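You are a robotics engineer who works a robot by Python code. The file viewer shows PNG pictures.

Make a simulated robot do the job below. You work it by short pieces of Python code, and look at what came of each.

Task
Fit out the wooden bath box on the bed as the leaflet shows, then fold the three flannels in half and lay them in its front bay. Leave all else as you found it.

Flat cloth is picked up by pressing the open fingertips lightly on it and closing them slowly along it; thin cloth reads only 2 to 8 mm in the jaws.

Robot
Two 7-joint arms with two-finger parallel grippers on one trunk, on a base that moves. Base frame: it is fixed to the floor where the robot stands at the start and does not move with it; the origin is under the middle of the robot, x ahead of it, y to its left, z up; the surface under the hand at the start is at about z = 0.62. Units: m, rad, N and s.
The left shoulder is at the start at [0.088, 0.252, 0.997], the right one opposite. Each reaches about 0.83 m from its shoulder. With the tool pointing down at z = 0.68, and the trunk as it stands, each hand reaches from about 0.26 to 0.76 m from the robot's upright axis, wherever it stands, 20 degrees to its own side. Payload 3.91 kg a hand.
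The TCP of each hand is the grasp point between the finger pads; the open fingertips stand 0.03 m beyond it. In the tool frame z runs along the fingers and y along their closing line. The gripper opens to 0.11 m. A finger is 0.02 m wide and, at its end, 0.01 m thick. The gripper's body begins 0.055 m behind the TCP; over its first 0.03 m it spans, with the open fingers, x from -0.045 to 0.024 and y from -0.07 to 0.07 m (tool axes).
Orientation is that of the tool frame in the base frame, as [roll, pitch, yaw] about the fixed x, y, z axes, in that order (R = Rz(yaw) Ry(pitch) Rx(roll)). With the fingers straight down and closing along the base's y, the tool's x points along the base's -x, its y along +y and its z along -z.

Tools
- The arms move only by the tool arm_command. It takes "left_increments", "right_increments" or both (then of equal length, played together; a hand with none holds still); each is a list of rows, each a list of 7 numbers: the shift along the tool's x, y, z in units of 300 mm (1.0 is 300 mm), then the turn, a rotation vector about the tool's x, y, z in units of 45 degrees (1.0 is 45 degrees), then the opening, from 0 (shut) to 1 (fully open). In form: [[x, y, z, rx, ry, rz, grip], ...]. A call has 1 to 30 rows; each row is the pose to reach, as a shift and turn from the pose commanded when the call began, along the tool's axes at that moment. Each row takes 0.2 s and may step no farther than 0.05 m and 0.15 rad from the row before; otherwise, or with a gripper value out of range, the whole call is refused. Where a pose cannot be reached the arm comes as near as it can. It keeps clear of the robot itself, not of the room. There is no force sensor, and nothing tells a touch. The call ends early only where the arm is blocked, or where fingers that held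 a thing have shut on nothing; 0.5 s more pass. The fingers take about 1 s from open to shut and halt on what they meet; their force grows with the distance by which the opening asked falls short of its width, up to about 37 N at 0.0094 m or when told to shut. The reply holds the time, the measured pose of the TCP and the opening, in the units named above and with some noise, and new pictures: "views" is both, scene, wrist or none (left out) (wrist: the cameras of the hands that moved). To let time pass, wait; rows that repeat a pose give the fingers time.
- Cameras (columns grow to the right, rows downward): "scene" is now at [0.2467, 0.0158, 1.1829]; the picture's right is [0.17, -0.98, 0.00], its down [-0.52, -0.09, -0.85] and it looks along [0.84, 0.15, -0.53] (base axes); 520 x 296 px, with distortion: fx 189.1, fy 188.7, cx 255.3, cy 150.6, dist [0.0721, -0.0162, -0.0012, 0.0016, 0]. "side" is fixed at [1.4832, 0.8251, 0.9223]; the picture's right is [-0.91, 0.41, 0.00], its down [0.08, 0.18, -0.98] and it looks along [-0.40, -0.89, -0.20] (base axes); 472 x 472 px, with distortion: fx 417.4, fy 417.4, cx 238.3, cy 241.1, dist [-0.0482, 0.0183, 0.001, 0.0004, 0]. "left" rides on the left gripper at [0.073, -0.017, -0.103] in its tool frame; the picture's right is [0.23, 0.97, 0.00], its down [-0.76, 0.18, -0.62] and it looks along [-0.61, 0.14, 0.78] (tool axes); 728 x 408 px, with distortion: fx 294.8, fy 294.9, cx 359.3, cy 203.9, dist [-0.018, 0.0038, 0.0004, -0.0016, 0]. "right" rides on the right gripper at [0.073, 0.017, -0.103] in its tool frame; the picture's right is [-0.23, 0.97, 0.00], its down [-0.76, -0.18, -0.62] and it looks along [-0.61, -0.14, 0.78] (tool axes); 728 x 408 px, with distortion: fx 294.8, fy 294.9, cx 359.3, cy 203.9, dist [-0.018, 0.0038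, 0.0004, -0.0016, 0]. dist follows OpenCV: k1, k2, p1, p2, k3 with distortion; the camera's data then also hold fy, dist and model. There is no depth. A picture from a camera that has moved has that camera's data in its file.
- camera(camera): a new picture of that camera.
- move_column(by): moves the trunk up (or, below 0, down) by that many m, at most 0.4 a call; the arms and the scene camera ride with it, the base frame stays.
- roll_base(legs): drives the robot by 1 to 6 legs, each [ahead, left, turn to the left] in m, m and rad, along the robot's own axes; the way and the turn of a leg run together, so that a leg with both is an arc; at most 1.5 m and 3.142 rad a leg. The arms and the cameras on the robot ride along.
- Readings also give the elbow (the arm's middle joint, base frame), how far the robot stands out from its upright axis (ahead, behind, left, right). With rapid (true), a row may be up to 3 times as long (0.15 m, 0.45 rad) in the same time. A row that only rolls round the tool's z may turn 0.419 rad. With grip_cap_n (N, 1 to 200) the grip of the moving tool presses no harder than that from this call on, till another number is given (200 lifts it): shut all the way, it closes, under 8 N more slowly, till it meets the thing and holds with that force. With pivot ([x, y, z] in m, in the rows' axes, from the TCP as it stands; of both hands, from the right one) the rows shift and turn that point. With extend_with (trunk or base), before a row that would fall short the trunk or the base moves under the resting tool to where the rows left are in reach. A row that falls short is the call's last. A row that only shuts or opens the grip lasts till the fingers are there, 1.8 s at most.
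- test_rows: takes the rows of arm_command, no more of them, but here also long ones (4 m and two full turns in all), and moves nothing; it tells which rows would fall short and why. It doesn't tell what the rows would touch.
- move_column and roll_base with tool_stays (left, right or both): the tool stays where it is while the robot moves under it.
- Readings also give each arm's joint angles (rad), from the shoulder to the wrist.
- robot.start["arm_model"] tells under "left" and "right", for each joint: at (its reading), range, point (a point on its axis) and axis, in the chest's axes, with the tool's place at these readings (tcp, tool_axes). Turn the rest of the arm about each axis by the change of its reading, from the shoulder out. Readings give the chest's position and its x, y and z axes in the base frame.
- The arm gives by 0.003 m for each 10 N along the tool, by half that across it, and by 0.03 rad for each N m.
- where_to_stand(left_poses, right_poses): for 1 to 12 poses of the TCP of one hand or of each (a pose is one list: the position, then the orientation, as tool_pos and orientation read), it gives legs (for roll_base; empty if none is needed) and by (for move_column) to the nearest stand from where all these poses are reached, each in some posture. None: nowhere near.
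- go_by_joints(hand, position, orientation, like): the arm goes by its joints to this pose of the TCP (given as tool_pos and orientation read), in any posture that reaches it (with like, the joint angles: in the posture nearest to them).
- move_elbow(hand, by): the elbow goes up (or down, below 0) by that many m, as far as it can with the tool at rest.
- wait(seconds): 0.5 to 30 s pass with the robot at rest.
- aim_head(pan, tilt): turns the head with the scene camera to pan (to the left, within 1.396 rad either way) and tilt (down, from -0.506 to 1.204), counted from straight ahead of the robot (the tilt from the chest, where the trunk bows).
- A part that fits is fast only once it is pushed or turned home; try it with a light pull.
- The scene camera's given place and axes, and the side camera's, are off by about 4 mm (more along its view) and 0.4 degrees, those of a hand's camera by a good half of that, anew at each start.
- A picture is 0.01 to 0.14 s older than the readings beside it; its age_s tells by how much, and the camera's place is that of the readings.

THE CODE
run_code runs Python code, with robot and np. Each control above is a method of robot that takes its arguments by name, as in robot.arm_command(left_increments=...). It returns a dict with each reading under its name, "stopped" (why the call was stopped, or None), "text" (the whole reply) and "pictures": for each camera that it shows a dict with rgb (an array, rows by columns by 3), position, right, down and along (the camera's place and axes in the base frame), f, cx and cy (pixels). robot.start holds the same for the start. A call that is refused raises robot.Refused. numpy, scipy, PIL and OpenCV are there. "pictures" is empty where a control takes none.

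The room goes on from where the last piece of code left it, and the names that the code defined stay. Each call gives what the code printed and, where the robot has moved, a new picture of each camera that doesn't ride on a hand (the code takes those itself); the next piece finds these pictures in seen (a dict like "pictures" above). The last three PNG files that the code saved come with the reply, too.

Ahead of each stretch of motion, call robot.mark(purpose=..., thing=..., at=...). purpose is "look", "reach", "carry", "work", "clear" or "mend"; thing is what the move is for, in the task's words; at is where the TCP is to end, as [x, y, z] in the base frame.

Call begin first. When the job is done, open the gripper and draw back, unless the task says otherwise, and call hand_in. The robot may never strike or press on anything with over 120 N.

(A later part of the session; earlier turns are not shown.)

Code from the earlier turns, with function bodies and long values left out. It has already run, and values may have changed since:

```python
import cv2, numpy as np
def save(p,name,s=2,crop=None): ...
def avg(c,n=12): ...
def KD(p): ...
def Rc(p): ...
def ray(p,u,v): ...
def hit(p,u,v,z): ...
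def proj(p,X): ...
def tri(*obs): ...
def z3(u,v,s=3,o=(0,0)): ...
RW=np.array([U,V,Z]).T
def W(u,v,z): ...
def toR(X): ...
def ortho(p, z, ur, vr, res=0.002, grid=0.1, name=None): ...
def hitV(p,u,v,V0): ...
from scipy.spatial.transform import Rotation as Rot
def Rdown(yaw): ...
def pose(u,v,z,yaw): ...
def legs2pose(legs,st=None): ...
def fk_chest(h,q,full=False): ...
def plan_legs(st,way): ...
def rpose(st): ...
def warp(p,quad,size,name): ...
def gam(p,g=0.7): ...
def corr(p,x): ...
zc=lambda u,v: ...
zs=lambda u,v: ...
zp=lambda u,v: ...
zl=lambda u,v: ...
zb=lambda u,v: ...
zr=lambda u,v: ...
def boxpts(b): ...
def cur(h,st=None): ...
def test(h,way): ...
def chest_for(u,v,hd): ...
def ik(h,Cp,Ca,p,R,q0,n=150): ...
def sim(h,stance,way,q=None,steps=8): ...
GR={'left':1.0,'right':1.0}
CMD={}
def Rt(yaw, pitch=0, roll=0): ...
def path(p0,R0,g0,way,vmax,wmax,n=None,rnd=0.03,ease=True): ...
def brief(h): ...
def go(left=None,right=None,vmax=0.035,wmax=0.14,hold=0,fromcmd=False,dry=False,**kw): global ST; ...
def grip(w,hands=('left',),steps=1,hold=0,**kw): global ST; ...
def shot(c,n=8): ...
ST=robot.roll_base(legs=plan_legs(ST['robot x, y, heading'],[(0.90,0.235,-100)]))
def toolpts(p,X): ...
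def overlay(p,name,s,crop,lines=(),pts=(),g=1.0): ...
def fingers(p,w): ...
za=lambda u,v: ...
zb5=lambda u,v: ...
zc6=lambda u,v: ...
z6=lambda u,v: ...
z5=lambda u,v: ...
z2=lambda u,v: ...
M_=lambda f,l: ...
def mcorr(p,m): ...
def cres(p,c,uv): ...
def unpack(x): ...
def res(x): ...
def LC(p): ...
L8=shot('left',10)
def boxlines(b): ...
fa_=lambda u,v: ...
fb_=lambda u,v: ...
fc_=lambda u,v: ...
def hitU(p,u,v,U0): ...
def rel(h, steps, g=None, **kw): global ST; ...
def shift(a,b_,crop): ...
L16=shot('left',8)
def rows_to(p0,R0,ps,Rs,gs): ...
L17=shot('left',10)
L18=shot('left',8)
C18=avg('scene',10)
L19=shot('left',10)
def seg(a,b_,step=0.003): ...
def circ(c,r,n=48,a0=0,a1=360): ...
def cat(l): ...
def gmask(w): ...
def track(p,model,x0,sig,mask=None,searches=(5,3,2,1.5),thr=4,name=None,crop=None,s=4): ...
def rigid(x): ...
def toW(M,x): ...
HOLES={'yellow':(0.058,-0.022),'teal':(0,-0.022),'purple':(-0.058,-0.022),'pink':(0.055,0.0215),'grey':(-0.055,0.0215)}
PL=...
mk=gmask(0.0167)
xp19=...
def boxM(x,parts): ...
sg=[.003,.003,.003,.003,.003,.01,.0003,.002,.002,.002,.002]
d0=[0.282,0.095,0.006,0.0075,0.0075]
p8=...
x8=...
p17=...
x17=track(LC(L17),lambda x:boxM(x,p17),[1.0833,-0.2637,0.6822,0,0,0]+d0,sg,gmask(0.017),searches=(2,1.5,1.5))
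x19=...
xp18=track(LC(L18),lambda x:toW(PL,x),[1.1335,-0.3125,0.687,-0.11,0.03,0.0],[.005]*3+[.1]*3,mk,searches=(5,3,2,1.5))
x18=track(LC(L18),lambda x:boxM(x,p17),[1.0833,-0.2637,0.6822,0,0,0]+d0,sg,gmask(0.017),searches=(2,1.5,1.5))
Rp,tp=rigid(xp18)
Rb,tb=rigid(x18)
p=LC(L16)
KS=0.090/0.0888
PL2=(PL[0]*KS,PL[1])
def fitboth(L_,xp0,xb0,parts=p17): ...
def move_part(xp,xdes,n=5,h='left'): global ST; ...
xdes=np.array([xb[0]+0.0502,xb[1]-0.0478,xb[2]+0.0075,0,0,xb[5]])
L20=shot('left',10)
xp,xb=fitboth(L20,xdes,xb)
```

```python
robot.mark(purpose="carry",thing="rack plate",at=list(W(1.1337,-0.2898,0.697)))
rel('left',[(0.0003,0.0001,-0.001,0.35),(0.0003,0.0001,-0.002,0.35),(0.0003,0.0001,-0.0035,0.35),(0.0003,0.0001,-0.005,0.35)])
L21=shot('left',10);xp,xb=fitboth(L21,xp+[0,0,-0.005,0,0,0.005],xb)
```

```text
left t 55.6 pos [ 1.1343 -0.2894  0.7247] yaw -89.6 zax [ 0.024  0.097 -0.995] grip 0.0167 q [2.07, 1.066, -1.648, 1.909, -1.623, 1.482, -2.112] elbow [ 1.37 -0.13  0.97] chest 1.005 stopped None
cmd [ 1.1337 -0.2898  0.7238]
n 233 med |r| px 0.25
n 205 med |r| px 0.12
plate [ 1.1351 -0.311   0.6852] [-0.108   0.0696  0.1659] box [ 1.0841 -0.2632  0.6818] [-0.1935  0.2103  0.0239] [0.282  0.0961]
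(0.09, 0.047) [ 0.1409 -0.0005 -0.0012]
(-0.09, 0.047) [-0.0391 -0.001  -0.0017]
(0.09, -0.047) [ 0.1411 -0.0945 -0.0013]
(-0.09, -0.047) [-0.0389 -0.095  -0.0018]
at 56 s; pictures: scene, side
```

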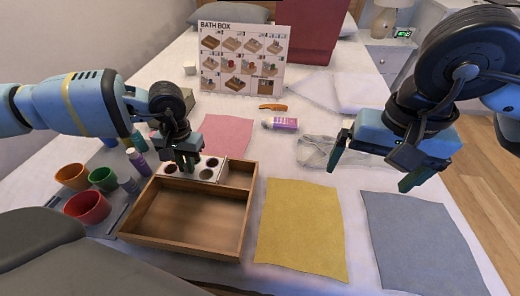

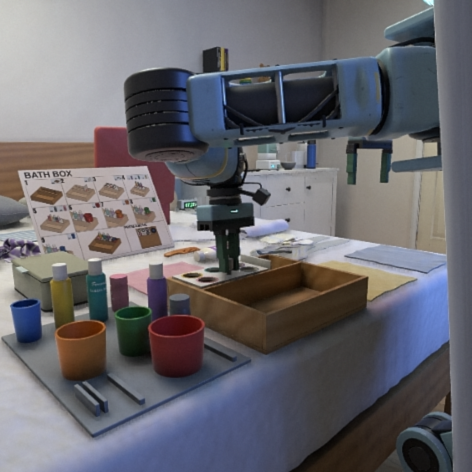

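```python
rel('left',[(-0.0007,-0.0001,-0.0005),(-0.0007,-0.0001,-0.002),(-0.0007,-0.0001,-0.004),(-0.0007,-0.0001,-0.006)])
L22=shot('left',10);xp,xb=fitboth(L22,xp+[0,0,-0.006,0,0,0],xb)
save(gam(L22),'a.png',4,(130,20,560,280));
```

```text
left t 56.8 pos [ 1.1334 -0.29    0.7182] yaw -89.6 zax [ 0.024  0.097 -0.995] grip 0.0166 q [2.058, 1.061, -1.653, 1.904, -1.634, 1.47, -2.112] elbow [ 1.37 -0.13  0.96] chest 1.005 stopped None
cmd [ 1.133  -0.2899  0.7178]
n 230 med |r| px 0.24
n 234 med |r| px 0.13
plate [ 1.1343 -0.3113  0.6787] [ 0.0499 -0.1175  0.2025] box [ 1.0842 -0.2636  0.6816] [-0.196   0.174  -0.0124] [0.282  0.0959]
(0.09, 0.047) [ 0.14   -0.0003 -0.0073]
(-0.09, 0.047) [-0.04   -0.001  -0.0082]
(0.09, -0.047) [ 0.1403 -0.0943 -0.0077]
(-0.09, -0.047) [-0.0396 -0.095  -0.0086]
at 57 s; pictures: scene, side, a.png
```

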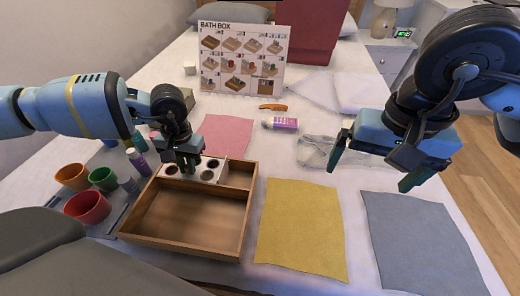

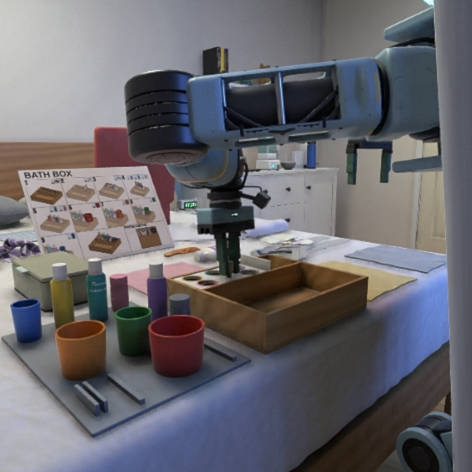

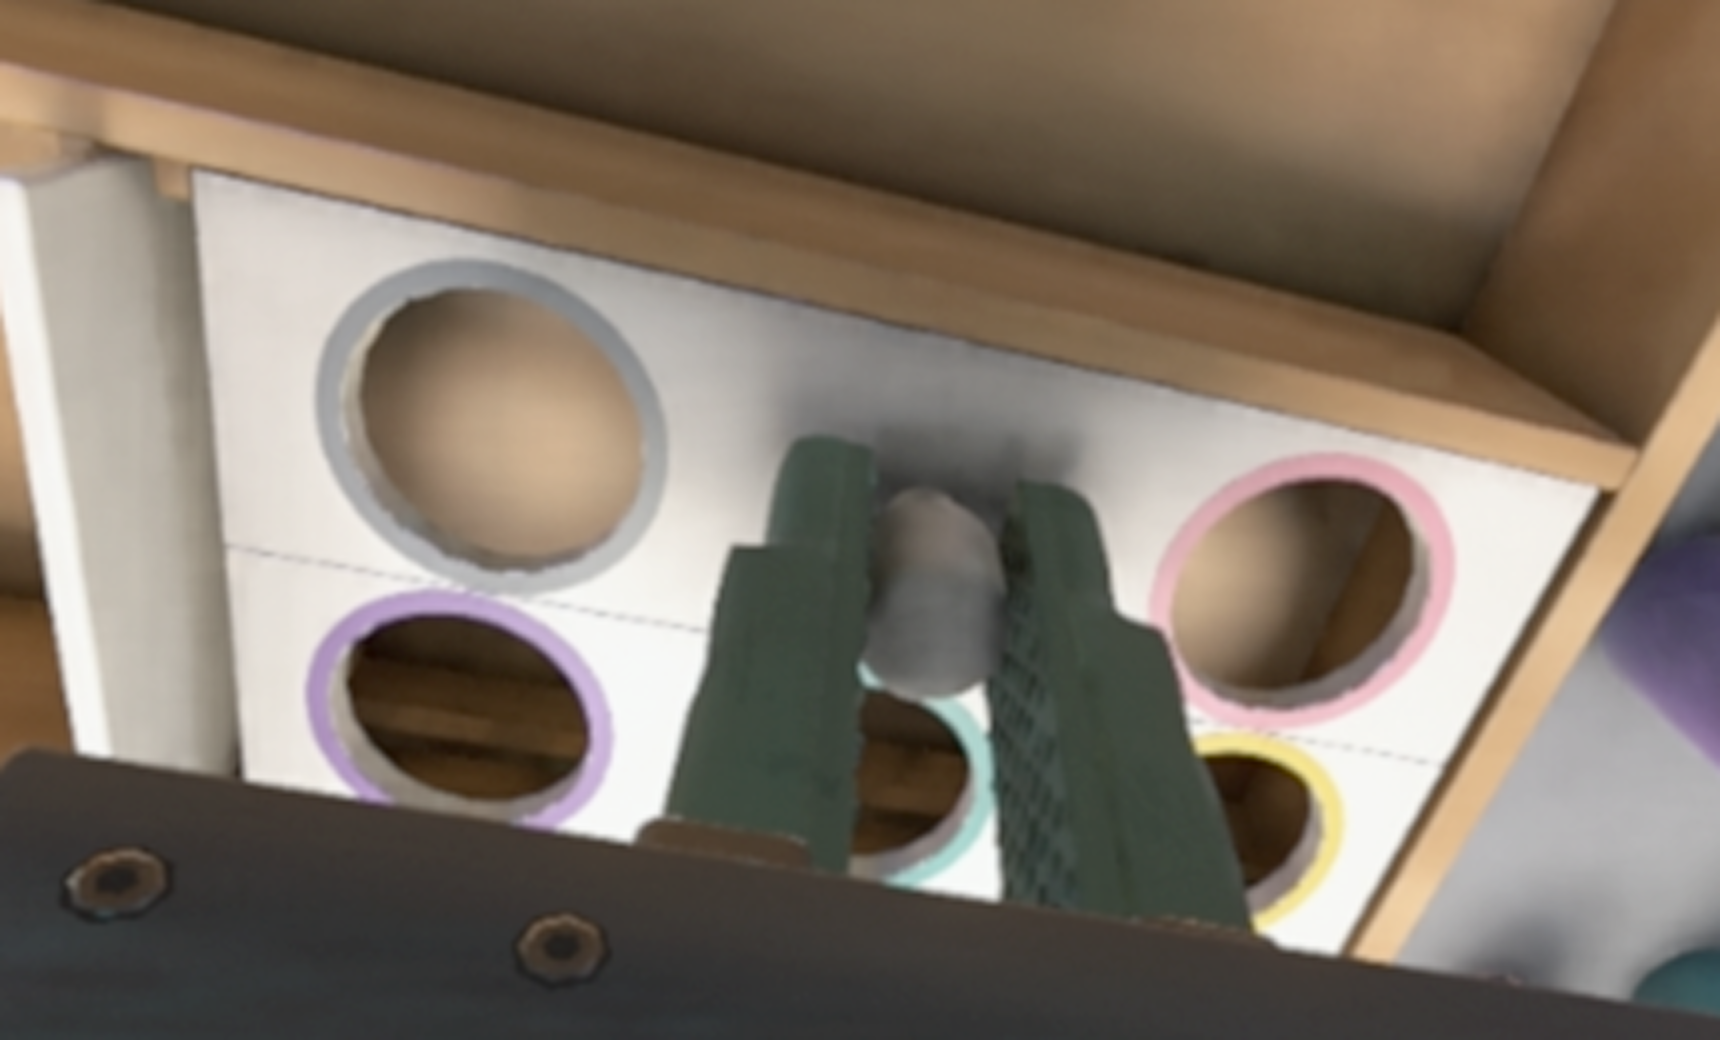

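```python
rel('left',[(0,-0.0002,-0.004),(0,-0.0002,-0.009),(0,-0.0002,-0.014),(0,-0.0002,-0.018),(0,-0.0002,-0.0215),(0,-0.0002,-0.0245)])
L23=shot('left',10)
mk0=mk.copy();xp,xb=fitboth(L23,xp+[0,0,cur('left')[0][2]-L22['tool'][0][2],0,0,0],xb,parts=[('midF',-.135,.135),('midB',-.135,.135),('PI',-.08,.1),('PO',-.08,.1),('MI',-.09,.1),('MO',-.09,.1)])
save(gam(L23),'a.png',4,(130,20,560,280));
```

```text
left t 58.2 pos [ 1.1335 -0.2902  0.6978] yaw -89.8 zax [ 0.0152  0.0979 -0.9951] grip 0.0166 q [2.014, 1.051, -1.662, 1.88, -1.662, 1.426, -2.124] elbow [ 1.37 -0.13  0.96] chest 1.0051 stopped None
cmd [ 1.133  -0.2901  0.6933]
n 179 med |r| px 0.20
n 231 med |r| px 0.12
plate [ 1.134  -0.3098  0.6582] [-0.6451  0.51   -0.0959] box [ 1.0843 -0.2631  0.6816] [-0.1755  0.1675  0.0075] [0.282  0.0959]
(0.09, 0.047) [ 0.1398  0.0001 -0.0293]
(-0.09, 0.047) [-0.0402  0.0004 -0.0283]
(0.09, -0.047) [ 0.1396 -0.0939 -0.0286]
(-0.09, -0.047) [-0.0404 -0.0936 -0.0275]
at 58 s; pictures: scene, side, a.png
```

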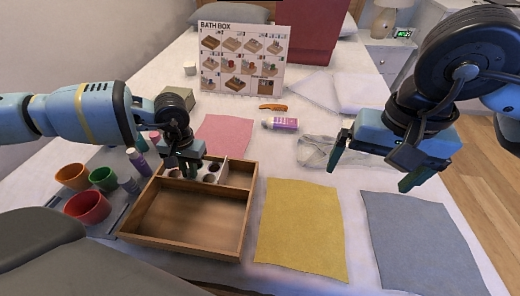

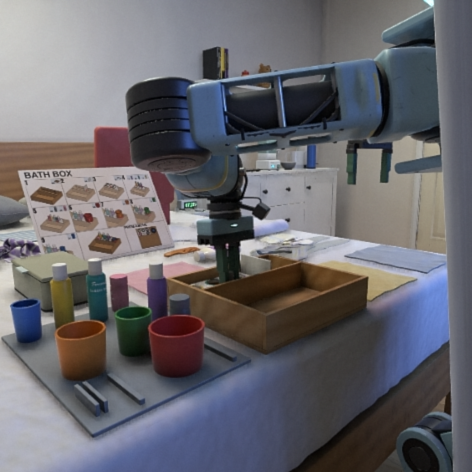

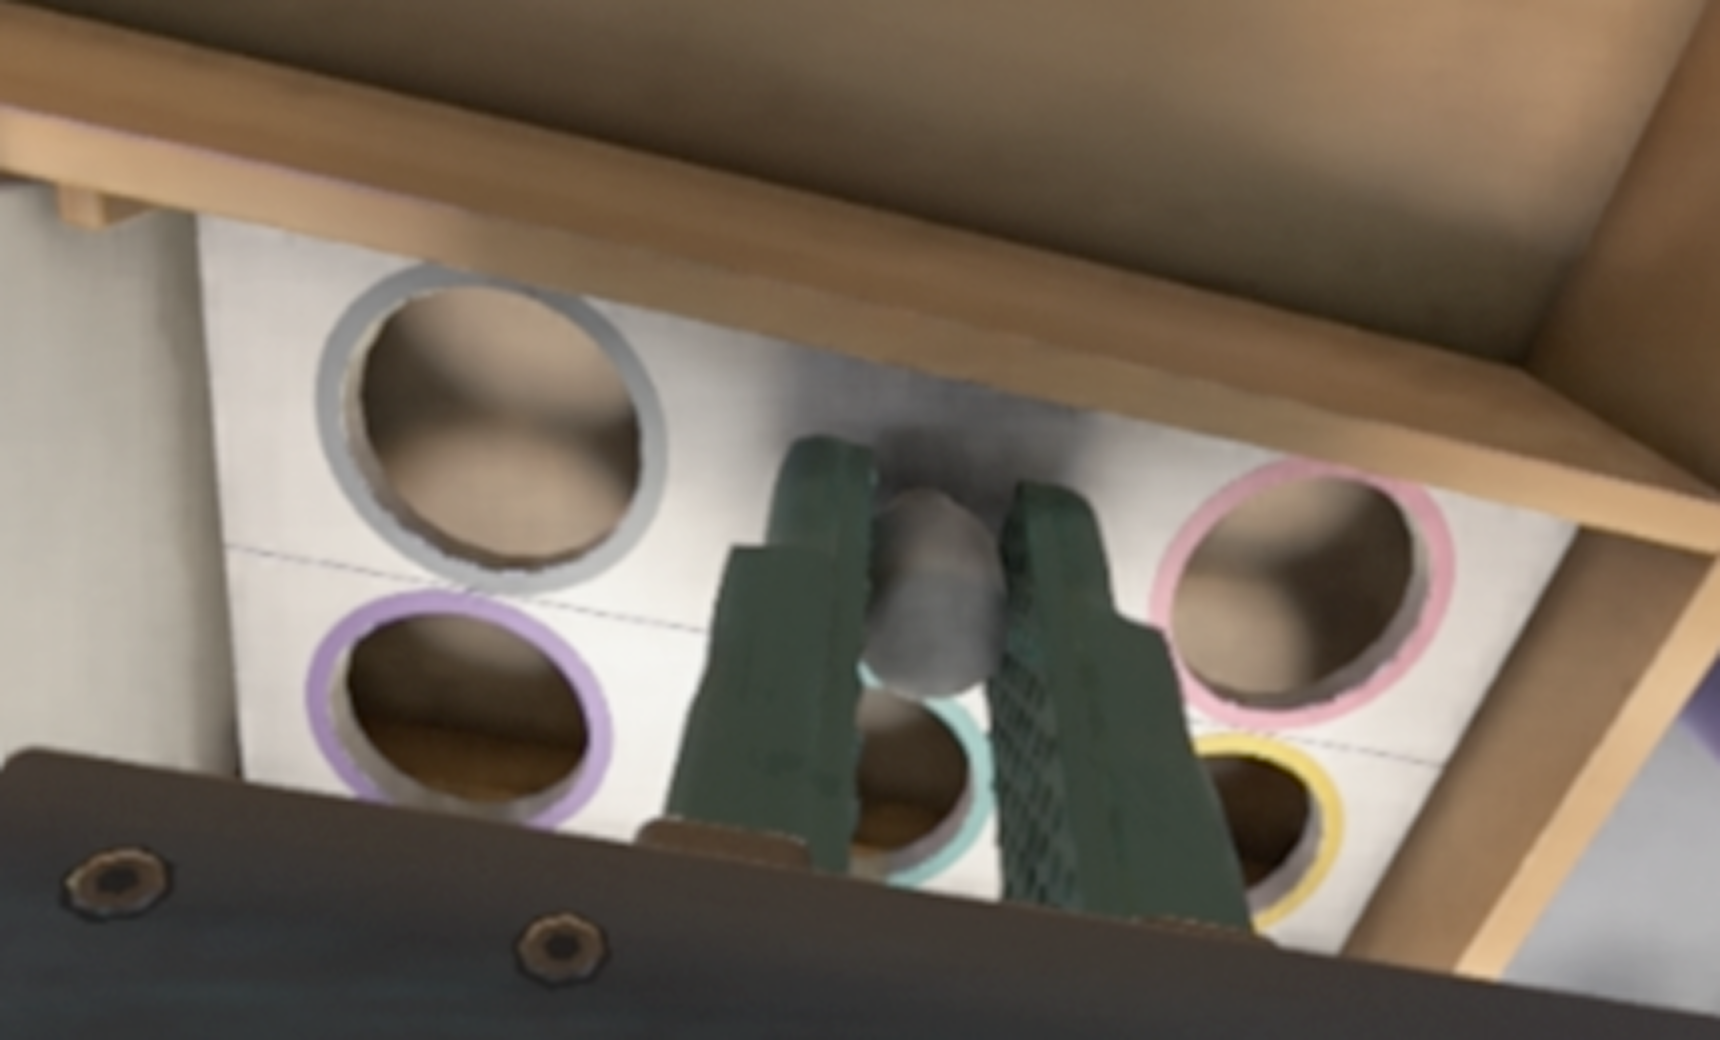

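```python
robot.mark(purpose="clear",thing="rack plate",at=list(W(1.1335,-0.293,0.75)))
rel('left',[(0,0,0.004),(0,0,0.004),(0,0,0.004)],g=[0.012,0.026,0.032])
robot.mark(purpose="reach",thing="purple bottle",at=list(W(1.2985,-0.2985,0.749)))
go(left=[((1.134,-0.294,0.745),Rt(-89,3),0.034,0.025),((1.17,-0.297,0.80),-80,0.04),((1.27,-0.298,0.81),-68),((1.2985,-0.2985,0.785),-65,0.042,0.02)],vmax=0.04)
L24=shot('left',10);save(L24,'left.png',2)
```

```text
left t 58.9 pos [ 1.1338 -0.2902  0.6983] yaw -89.7 zax [ 0.0271  0.0999 -0.9946] grip 0.0317 q [2.018, 1.047, -1.662, 1.881, -1.665, 1.436, -2.117] elbow [ 1.37 -0.13  0.95] chest 1.0049 stopped None
cmd [ 1.133  -0.2901  0.6973]
left t 61.3 pos [ 1.2991 -0.2976  0.7841] yaw -65.0 zax [-0.0045  0.0012 -1.    ] grip 0.0427 q [2.084, 1.443, -1.499, 1.847, -1.593, 1.531, -2.124] elbow [ 1.44 -0.02  0.99] chest 1.0049 stopped None
at 61 s; pictures: scene, side, left.png
```

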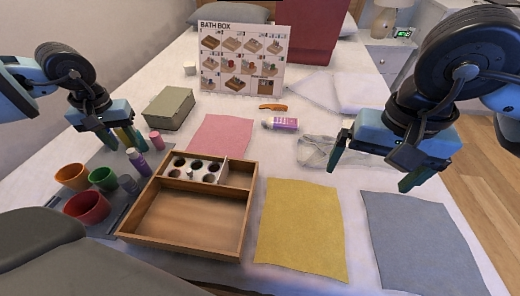

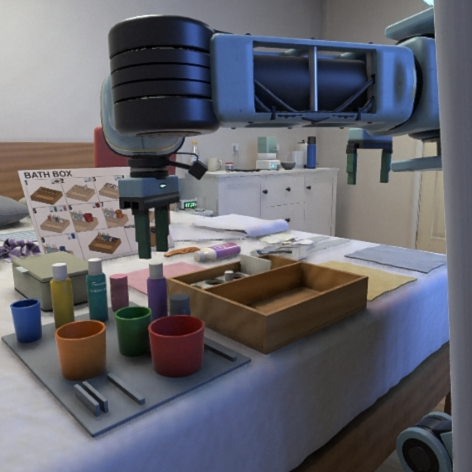

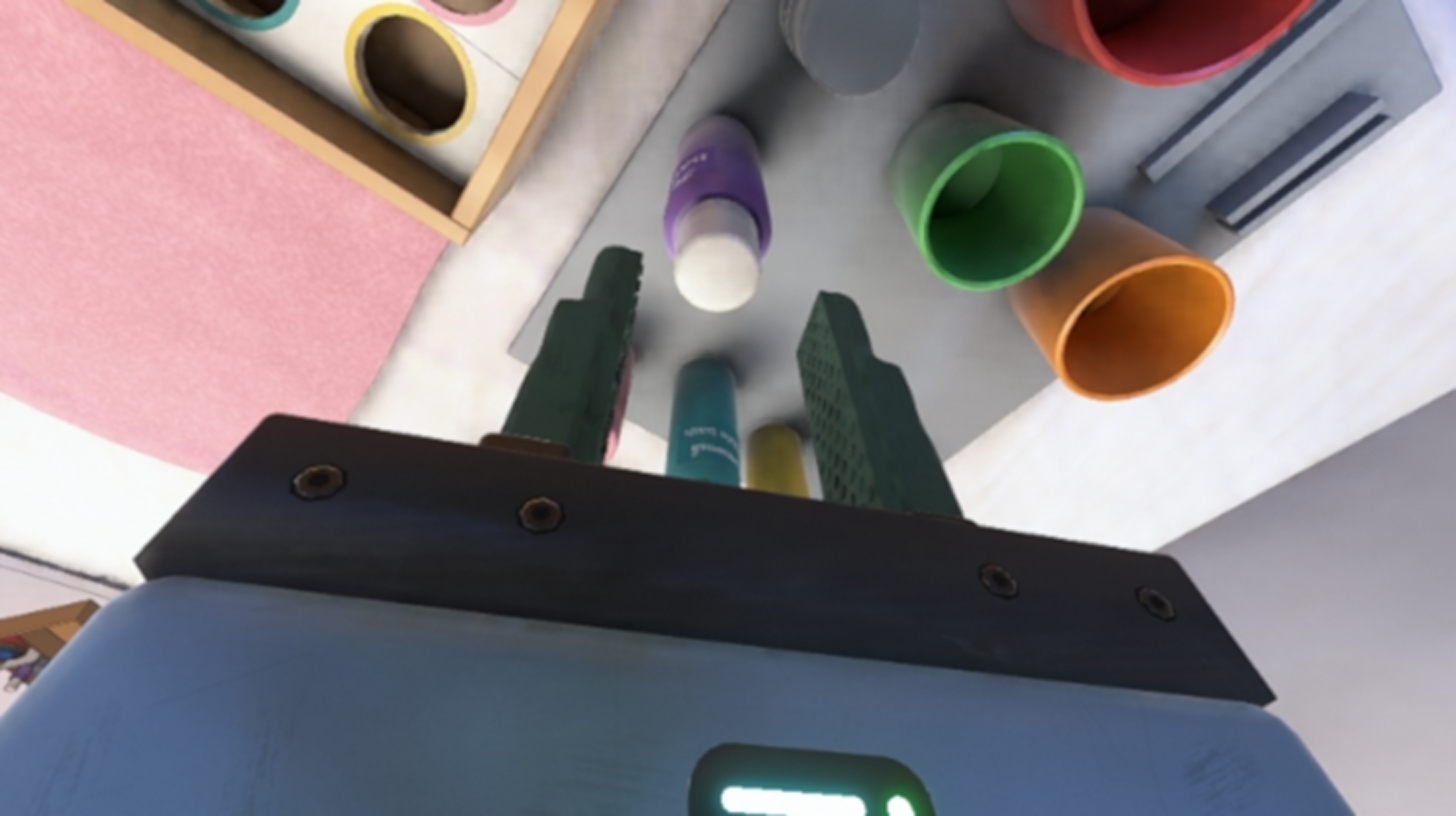

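```python
def cylM(p,x,secs):
    # x: top centre (u,v,z), lean (du/dz,dv/dz going down), then radii. secs: (kind, radius index, depth0, depth1)
    c=np.array(x[:3]);ax=np.array([x[3],x[4],-1.]);ax/=np.linalg.norm(ax);o=toR(p['position'])
    e1=(o-c)-((o-c)@ax)*ax;D=np.linalg.norm(e1);e1/=D;e2=np.cross(ax,e1);l=[]
    for kind,ri,a,b_ in secs:
        r=x[5+ri] if isinstance(ri,int) else ri
        if kind=='sil':
            al=np.arccos(min(r/D,1))
            for s in(-1,1):
                off=r*(np.cos(al)*e1+s*np.sin(al)*e2);n=max(3,int((b_-a)/0.002));l.append((c+off+np.linspace(a,b_,n)[:,None]*ax,np.tile(ax,(n,1))))
        else:
            th=np.radians({'far':np.linspace(100,260,24),'near':np.linspace(-70,70,20),'all':np.linspace(0,360,48,endpoint=False)}[kind])
            l.append((c+a*ax+r*(np.cos(th)[:,None]*e1+np.sin(th)[:,None]*e2),-np.sin(th)[:,None]*e1+np.cos(th)[:,None]*e2))
    X,T=cat(l);return X@RW.T,T@RW.T
BOT=[('far',0,0.001,0),('sil',0,0.002,0.02),('sil',1,0.03,0.11),('near',1,0.113,0)]
p=LC(L24)
xc=track(p,lambda x:cylM(p,x,BOT),[1.2985,-0.2985,0.7375,0,0,0.0125,0.0168],[.003,.003,.001,.004,.004,.001,.001],gmask(0.0427),searches=(4,2,1.5),thr=3,name='a.png',crop=(300,40,420,170),s=8);print(xc)
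```

```text
n 137 med |r| px 0.15
[ 1.2968 -0.2979  0.7378 -0.002  -0.0017  0.0115  0.0171]
at 61 s; pictures: a.png
```

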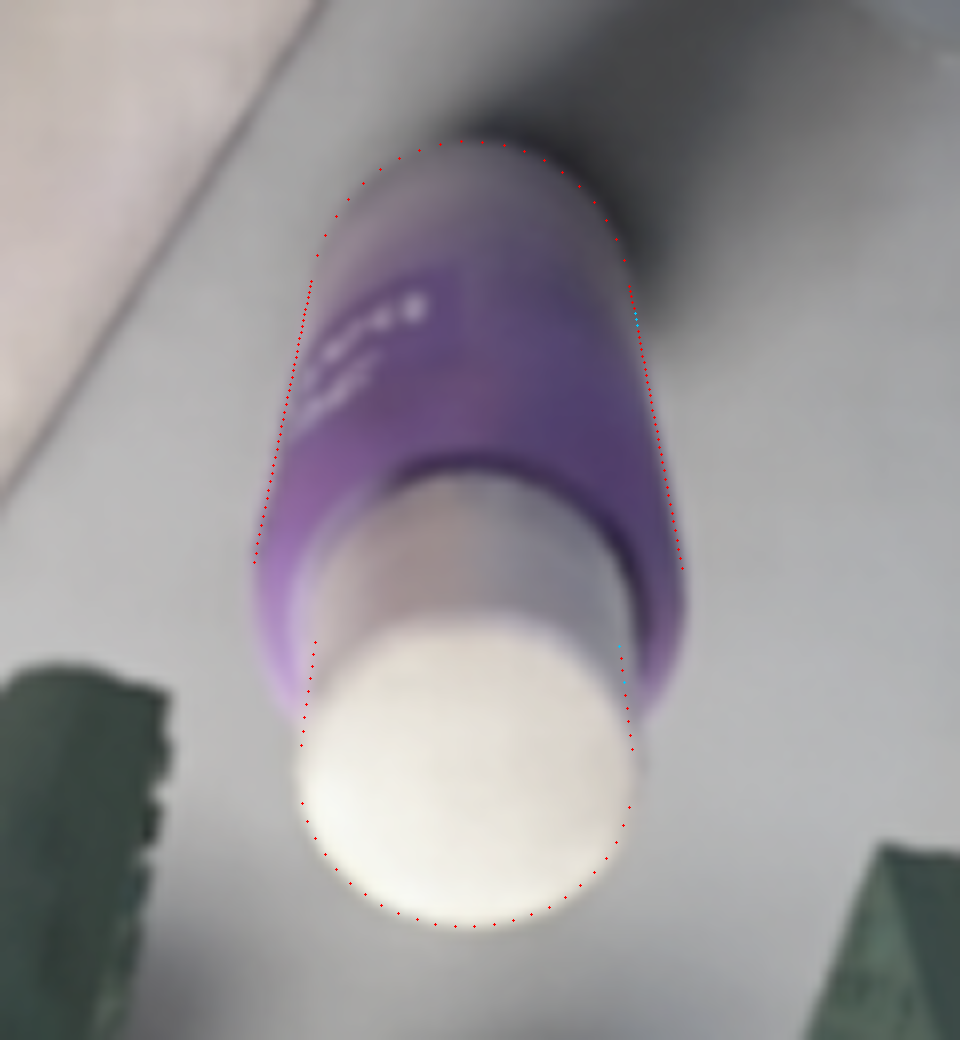

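```python
go(left=[((1.2968,-0.2980,0.749),-65,0.038)],vmax=0.018)
grip(0.0,grip_cap_n=22)
assert 0.02<ST['left_grip_width']<0.03
robot.mark(purpose="carry",thing="purple bottle",at=list(W(1.0752,-0.333,0.751)))
go(left=[((1.2968,-0.2980,0.80),-65,None,0.025),((1.27,-0.305,0.84),-68),((1.10,-0.333,0.84),-85),((1.0752,-0.333,0.818),-90,None,0.02),((1.0752,-0.333,0.793),-90,None,0.012)],vmax=0.04)
L25=shot('left',10);save(L25,'left.png',2)
```

```text
left t 62.3 pos [ 1.2967 -0.2985  0.7489] yaw -65.0 zax [ 0.0051  0.0024 -1.    ] grip 0.0387 q [2.016, 1.424, -1.527, 1.836, -1.637, 1.449, -2.112] elbow [ 1.44 -0.03  0.98] chest 1.0049 stopped None
left t 63.3 pos [ 1.2965 -0.2984  0.749 ] yaw -65.1 zax [ 0.0051  0.0024 -1.    ] grip 0.023 q [2.016, 1.424, -1.527, 1.836, -1.635, 1.447, -2.112] elbow [ 1.44 -0.03  0.98] chest 1.0049 stopped None
left t 66.3 pos [ 1.0747 -0.3334  0.7935] yaw -90.0 zax [-0.0016 -0.003  -1.    ] grip 0.023 q [2.162, 0.906, -1.552, 1.82, -1.599, 1.564, -2.049] elbow [ 1.33 -0.16  0.99] chest 1.0055 stopped None
at 66 s; pictures: scene, side, left.png
```

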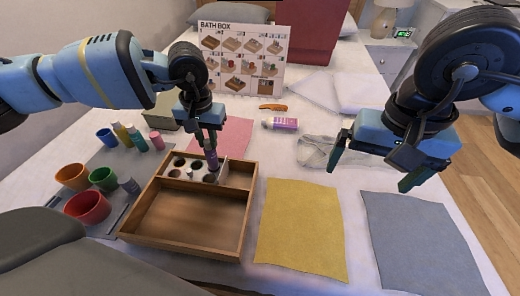

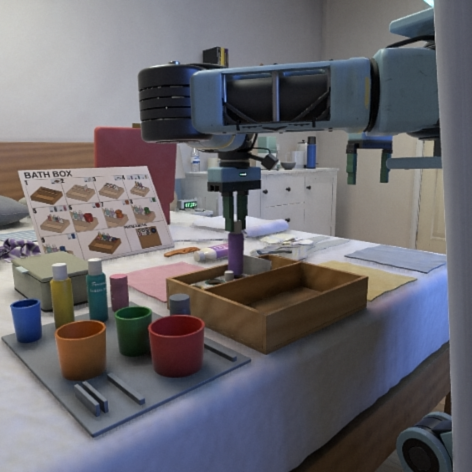

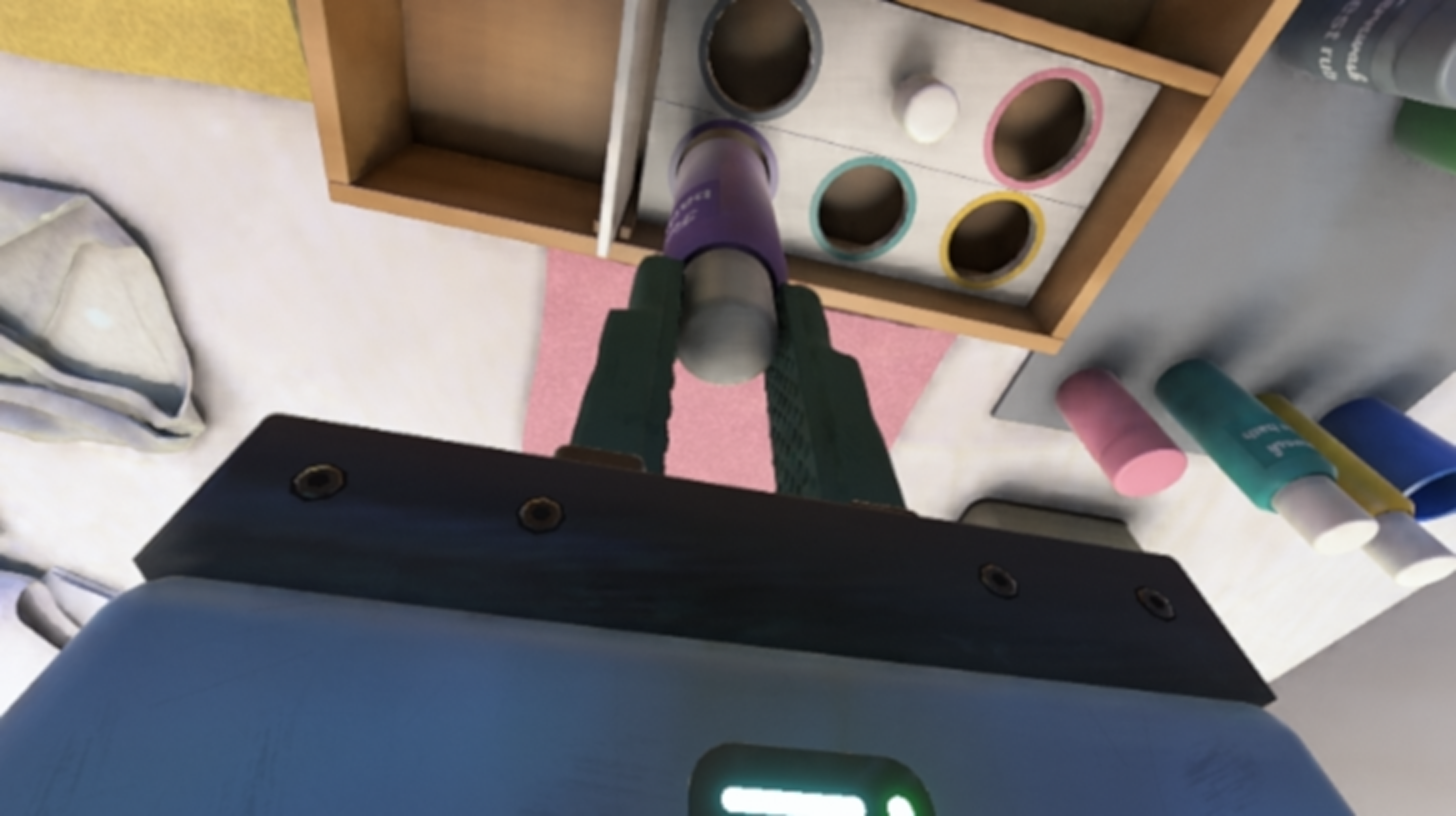

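```python
def cylmask(p,m,c,ax,r,a,b_):
    th=np.linspace(0,2*np.pi,24);Q=np.vstack([np.c_[c[0]+ax[0]*d+r*np.cos(th),c[1]+ax[1]*d+r*np.sin(th),np.full(24,c[2]-d)] for d in(a,b_)])
    cv2.fillConvexPoly(m,cv2.convexHull(proj(p,Q@RW.T).astype(np.float32)).astype(np.int32),1);return m
HK={k:np.array(v)*KS for k,v in HOLES.items()}
PL3=cat([circ((*c,0),0.0216) for c in HK.values()]+[seg((-.09,-.047,0),(.09,-.047,0)),seg((.09,-.047,0),(.09,.03,0))])
XPL=np.array([1.134,-0.311,0.658,0,0,0]);STAND={}
def align(L_,name,dtop,Ht,secs,rads,w,crop=(300,20,440,200)):
    global XPL
    p=LC(L_);t=toR(L_['tool'][0]);za_=toR(L_['tool'][1][:,2])
    c0=t+za_*dtop
    xc=track(p,lambda x:cylM(p,x,secs),[*c0,za_[0],za_[1],*rads],[.002,.002,.0005,.01,.01]+[.0004]*len(rads),gmask(w),searches=(3,2,1.5),thr=2.5,name='a.png',crop=crop,s=7)
    m=cylmask(p,gmask(w),xc[:3],xc[3:5],0.0185,0,Ht)
    m=cylmask(p,m,[XPL[0],XPL[1]+0.022,0.692],[0,0],0.011,0,0.034)
    for k,hh in STAND.items():m=cylmask(p,m,[*(XPL[:2]+HK[k]),hh],[0,0],0.0195,0,hh-0.657)
    xp=track(p,lambda x:toW(PL3,x),XPL,[.003,.003,.001,.003,.003,.005],m,searches=(3,2,1.5),name='b.png',crop=(300,0,620,200),s=5)
    R,tt=rigid(xp);hole=R@np.array([*HK[name],0])+tt;bot=xc[:3]+np.array([xc[3],xc[4],-1])*Ht
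    print('cyl',xc,'\nplate',xp,'\nhole',hole,'bottom',bot,'corr',(hole-bot)[:2]);return (hole-bot),xc,xp
d,xc,xp=align(L25,'purple',0.0112,0.114,[('far',0,0.001,0),('sil',1,0.035,0.11),('near',1,0.113,0)],[0.0117,0.0171],0.023)
```

```text
n 89 med |r| px 0.13
n 272 med |r| px 0.17
cyl [ 1.0746 -0.3323  0.7823 -0.0043 -0.0072  0.0118  0.0169] 
plate [ 1.1335 -0.3115  0.6574 -0.0007  0.0081  0.0019] 
hole [ 1.0747 -0.3339  0.6579] bottom [ 1.0741 -0.3331  0.6683] corr [ 0.0006 -0.0008]
at 66 s; pictures: a.png, b.png
```

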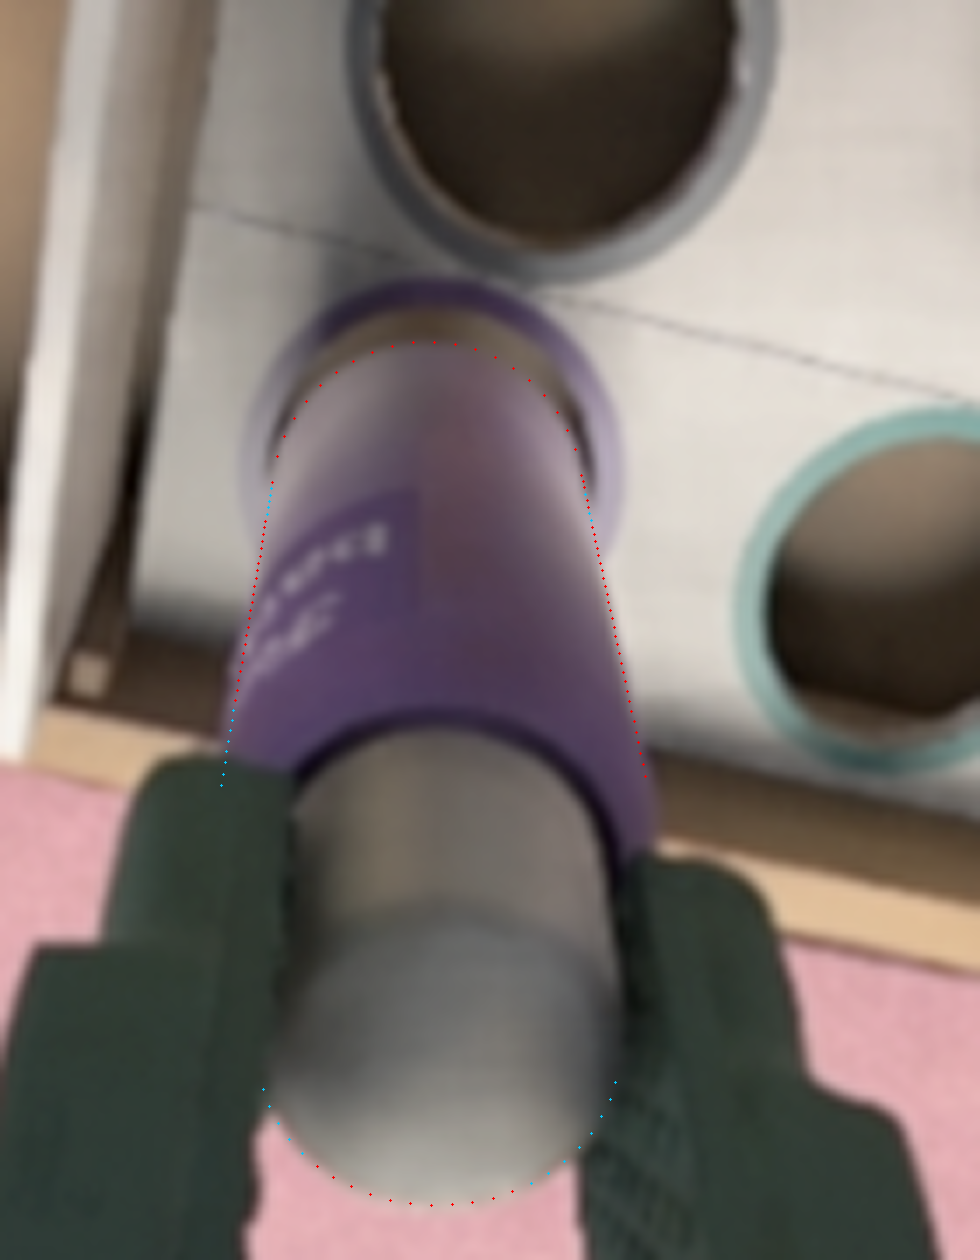

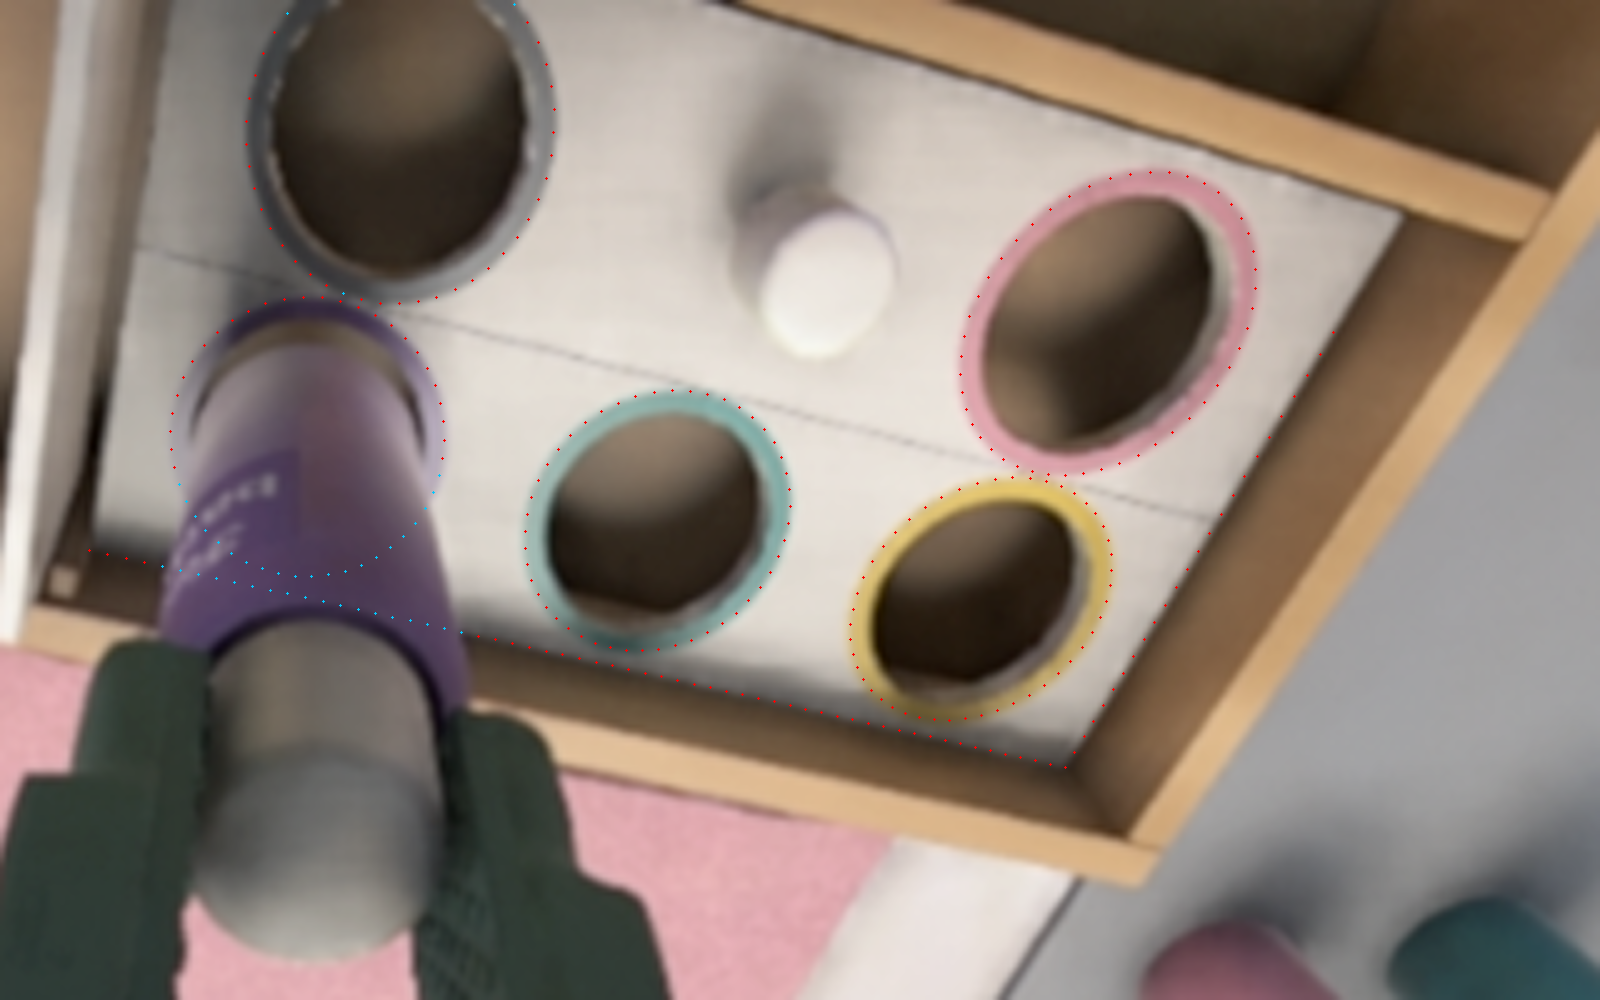

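```python
XPL=np.array([1.1335,-0.3115,0.6575,0,0.004,0.001])
def insert(d,zend,h='left'):
    z0=toR(cur(h)[0])[2];e=d[2]  # e: way down to the plate's top (negative)
    st=[(d[0],d[1],e*0.3),(d[0],d[1],e*0.7),(d[0],d[1],e-0.0005),(d[0],d[1],e-0.003),(d[0],d[1],e-0.006)]
    rel(h,st);z1=toR(cur(h)[0])[2];lag=z1-(z0+e-0.006);print('lag',lag)
    if lag>0.0016:return False
    r_=zend-z1;rel(h,[(0,0,r_*f) for f in(0.25,0.55,0.8,0.93,1.0)]);print('end lag',toR(cur(h)[0])[2]-zend);return True
ok=insert(d,0.7497)
L26=shot('left',6);save(L26,'a.png',4,(250,0,600,220))
```

```text
left t 67.6 pos [ 1.0756 -0.3337  0.7766] yaw -90.0 zax [-0.0016 -0.003  -1.    ] grip 0.023 q [2.133, 0.906, -1.562, 1.817, -1.625, 1.534, -2.053] elbow [ 1.33 -0.16  0.98] chest 1.0055 stopped None
cmd [ 1.0758 -0.3338  0.7765]
lag -0.000414583492344911
left t 68.9 pos [ 1.0754 -0.3341  0.7511] yaw -90.0 zax [-0.0016 -0.003  -1.    ] grip 0.023 q [2.086, 0.899, -1.578, 1.803, -1.665, 1.492, -2.056] elbow [ 1.33 -0.16  0.97] chest 1.0055 stopped None
cmd [ 1.0758 -0.3338  0.7496]
end lag 0.0013999999999999568
at 69 s; pictures: scene, side, a.png
```

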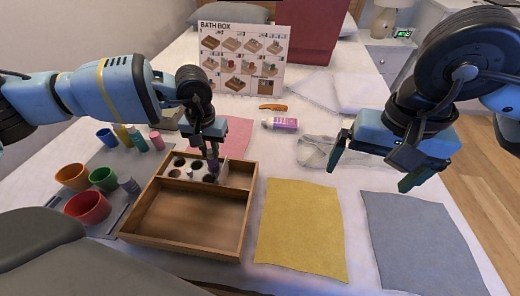

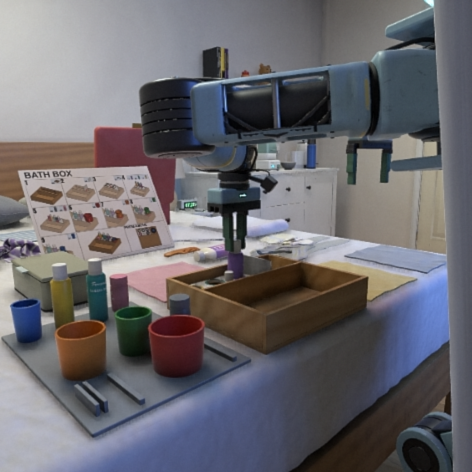

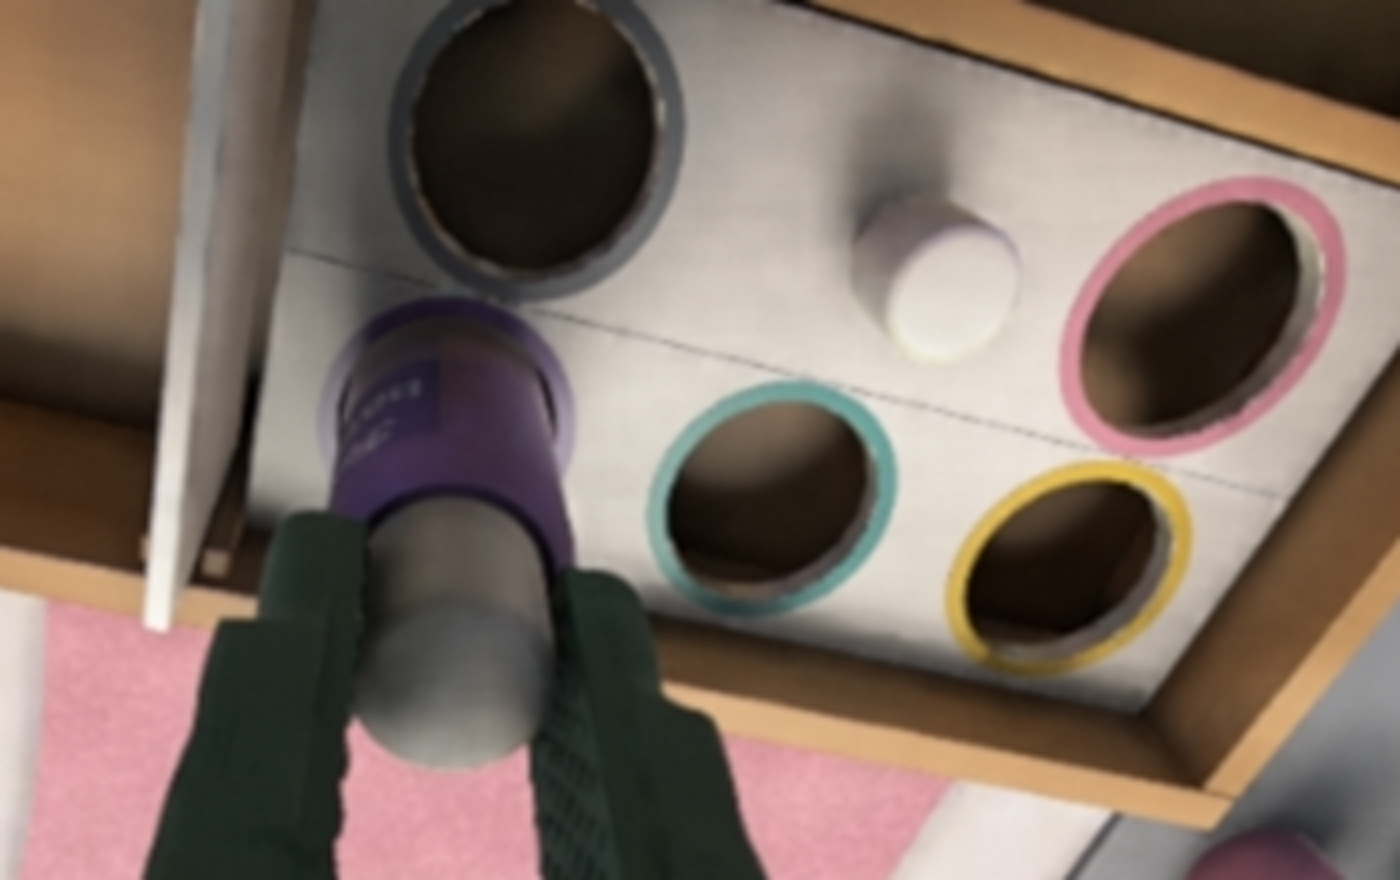

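```python
STAND['purple']=0.74
def release(w,thing,dz=0.001):
    t=toR(cur('left')[0]);robot.mark(purpose="clear",thing=thing,at=list(W(t[0],t[1],t[2]+0.05)))
    rel('left',[(0,0,dz)]*2,g=[w*0.8,w]);return t
t=release(0.04,'purple bottle')
robot.mark(purpose="reach",thing="teal bottle",at=list(W(1.3645,-0.395,0.749)))
go(left=[((t[0],t[1],0.785),-90,0.042,0.025),((1.11,-0.342,0.808),-85),((1.335,-0.39,0.808),-60),((1.3645,-0.395,0.785),-55,0.042,0.02)],vmax=0.042)
def findbottle(L_,u,v):
    p=LC(L_);x=track(p,lambda x:cylM(p,x,BOT),[u,v,0.7377,0,0,0.0117,0.017],[.003,.003,.0007,.004,.004,.0004,.0004],gmask(0.0427),searches=(5,3,2,1.5),thr=3,name='a.png',crop=(280,30,440,190),s=6);print(x);return x
L27=shot('left',10);xc=findbottle(L27,1.3645,-0.395)
```

```text
left t 69.4 pos [ 1.0754 -0.3342  0.751 ] yaw -90.0 zax [-0.0016 -0.001  -1.    ] grip 0.04 q [2.086, 0.899, -1.576, 1.803, -1.663, 1.492, -2.056] elbow [ 1.33 -0.16  0.97] chest 1.0055 stopped None
cmd [ 1.0758 -0.3338  0.7506]
left t 72.1 pos [ 1.3654 -0.3945  0.7856] yaw -55.2 zax [-0.001  -0.0031 -1.    ] grip 0.043 q [2.136, 1.225, -1.527, 1.285, -1.587, 1.545, -2.299] elbow [ 1.41 -0.09  0.98] chest 1.0035 stopped None
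n 138 med |r| px 0.15
[ 1.3638 -0.3936  0.7376  0.0024 -0.0066  0.012   0.017 ]
at 72 s; pictures: scene, side, a.png
```

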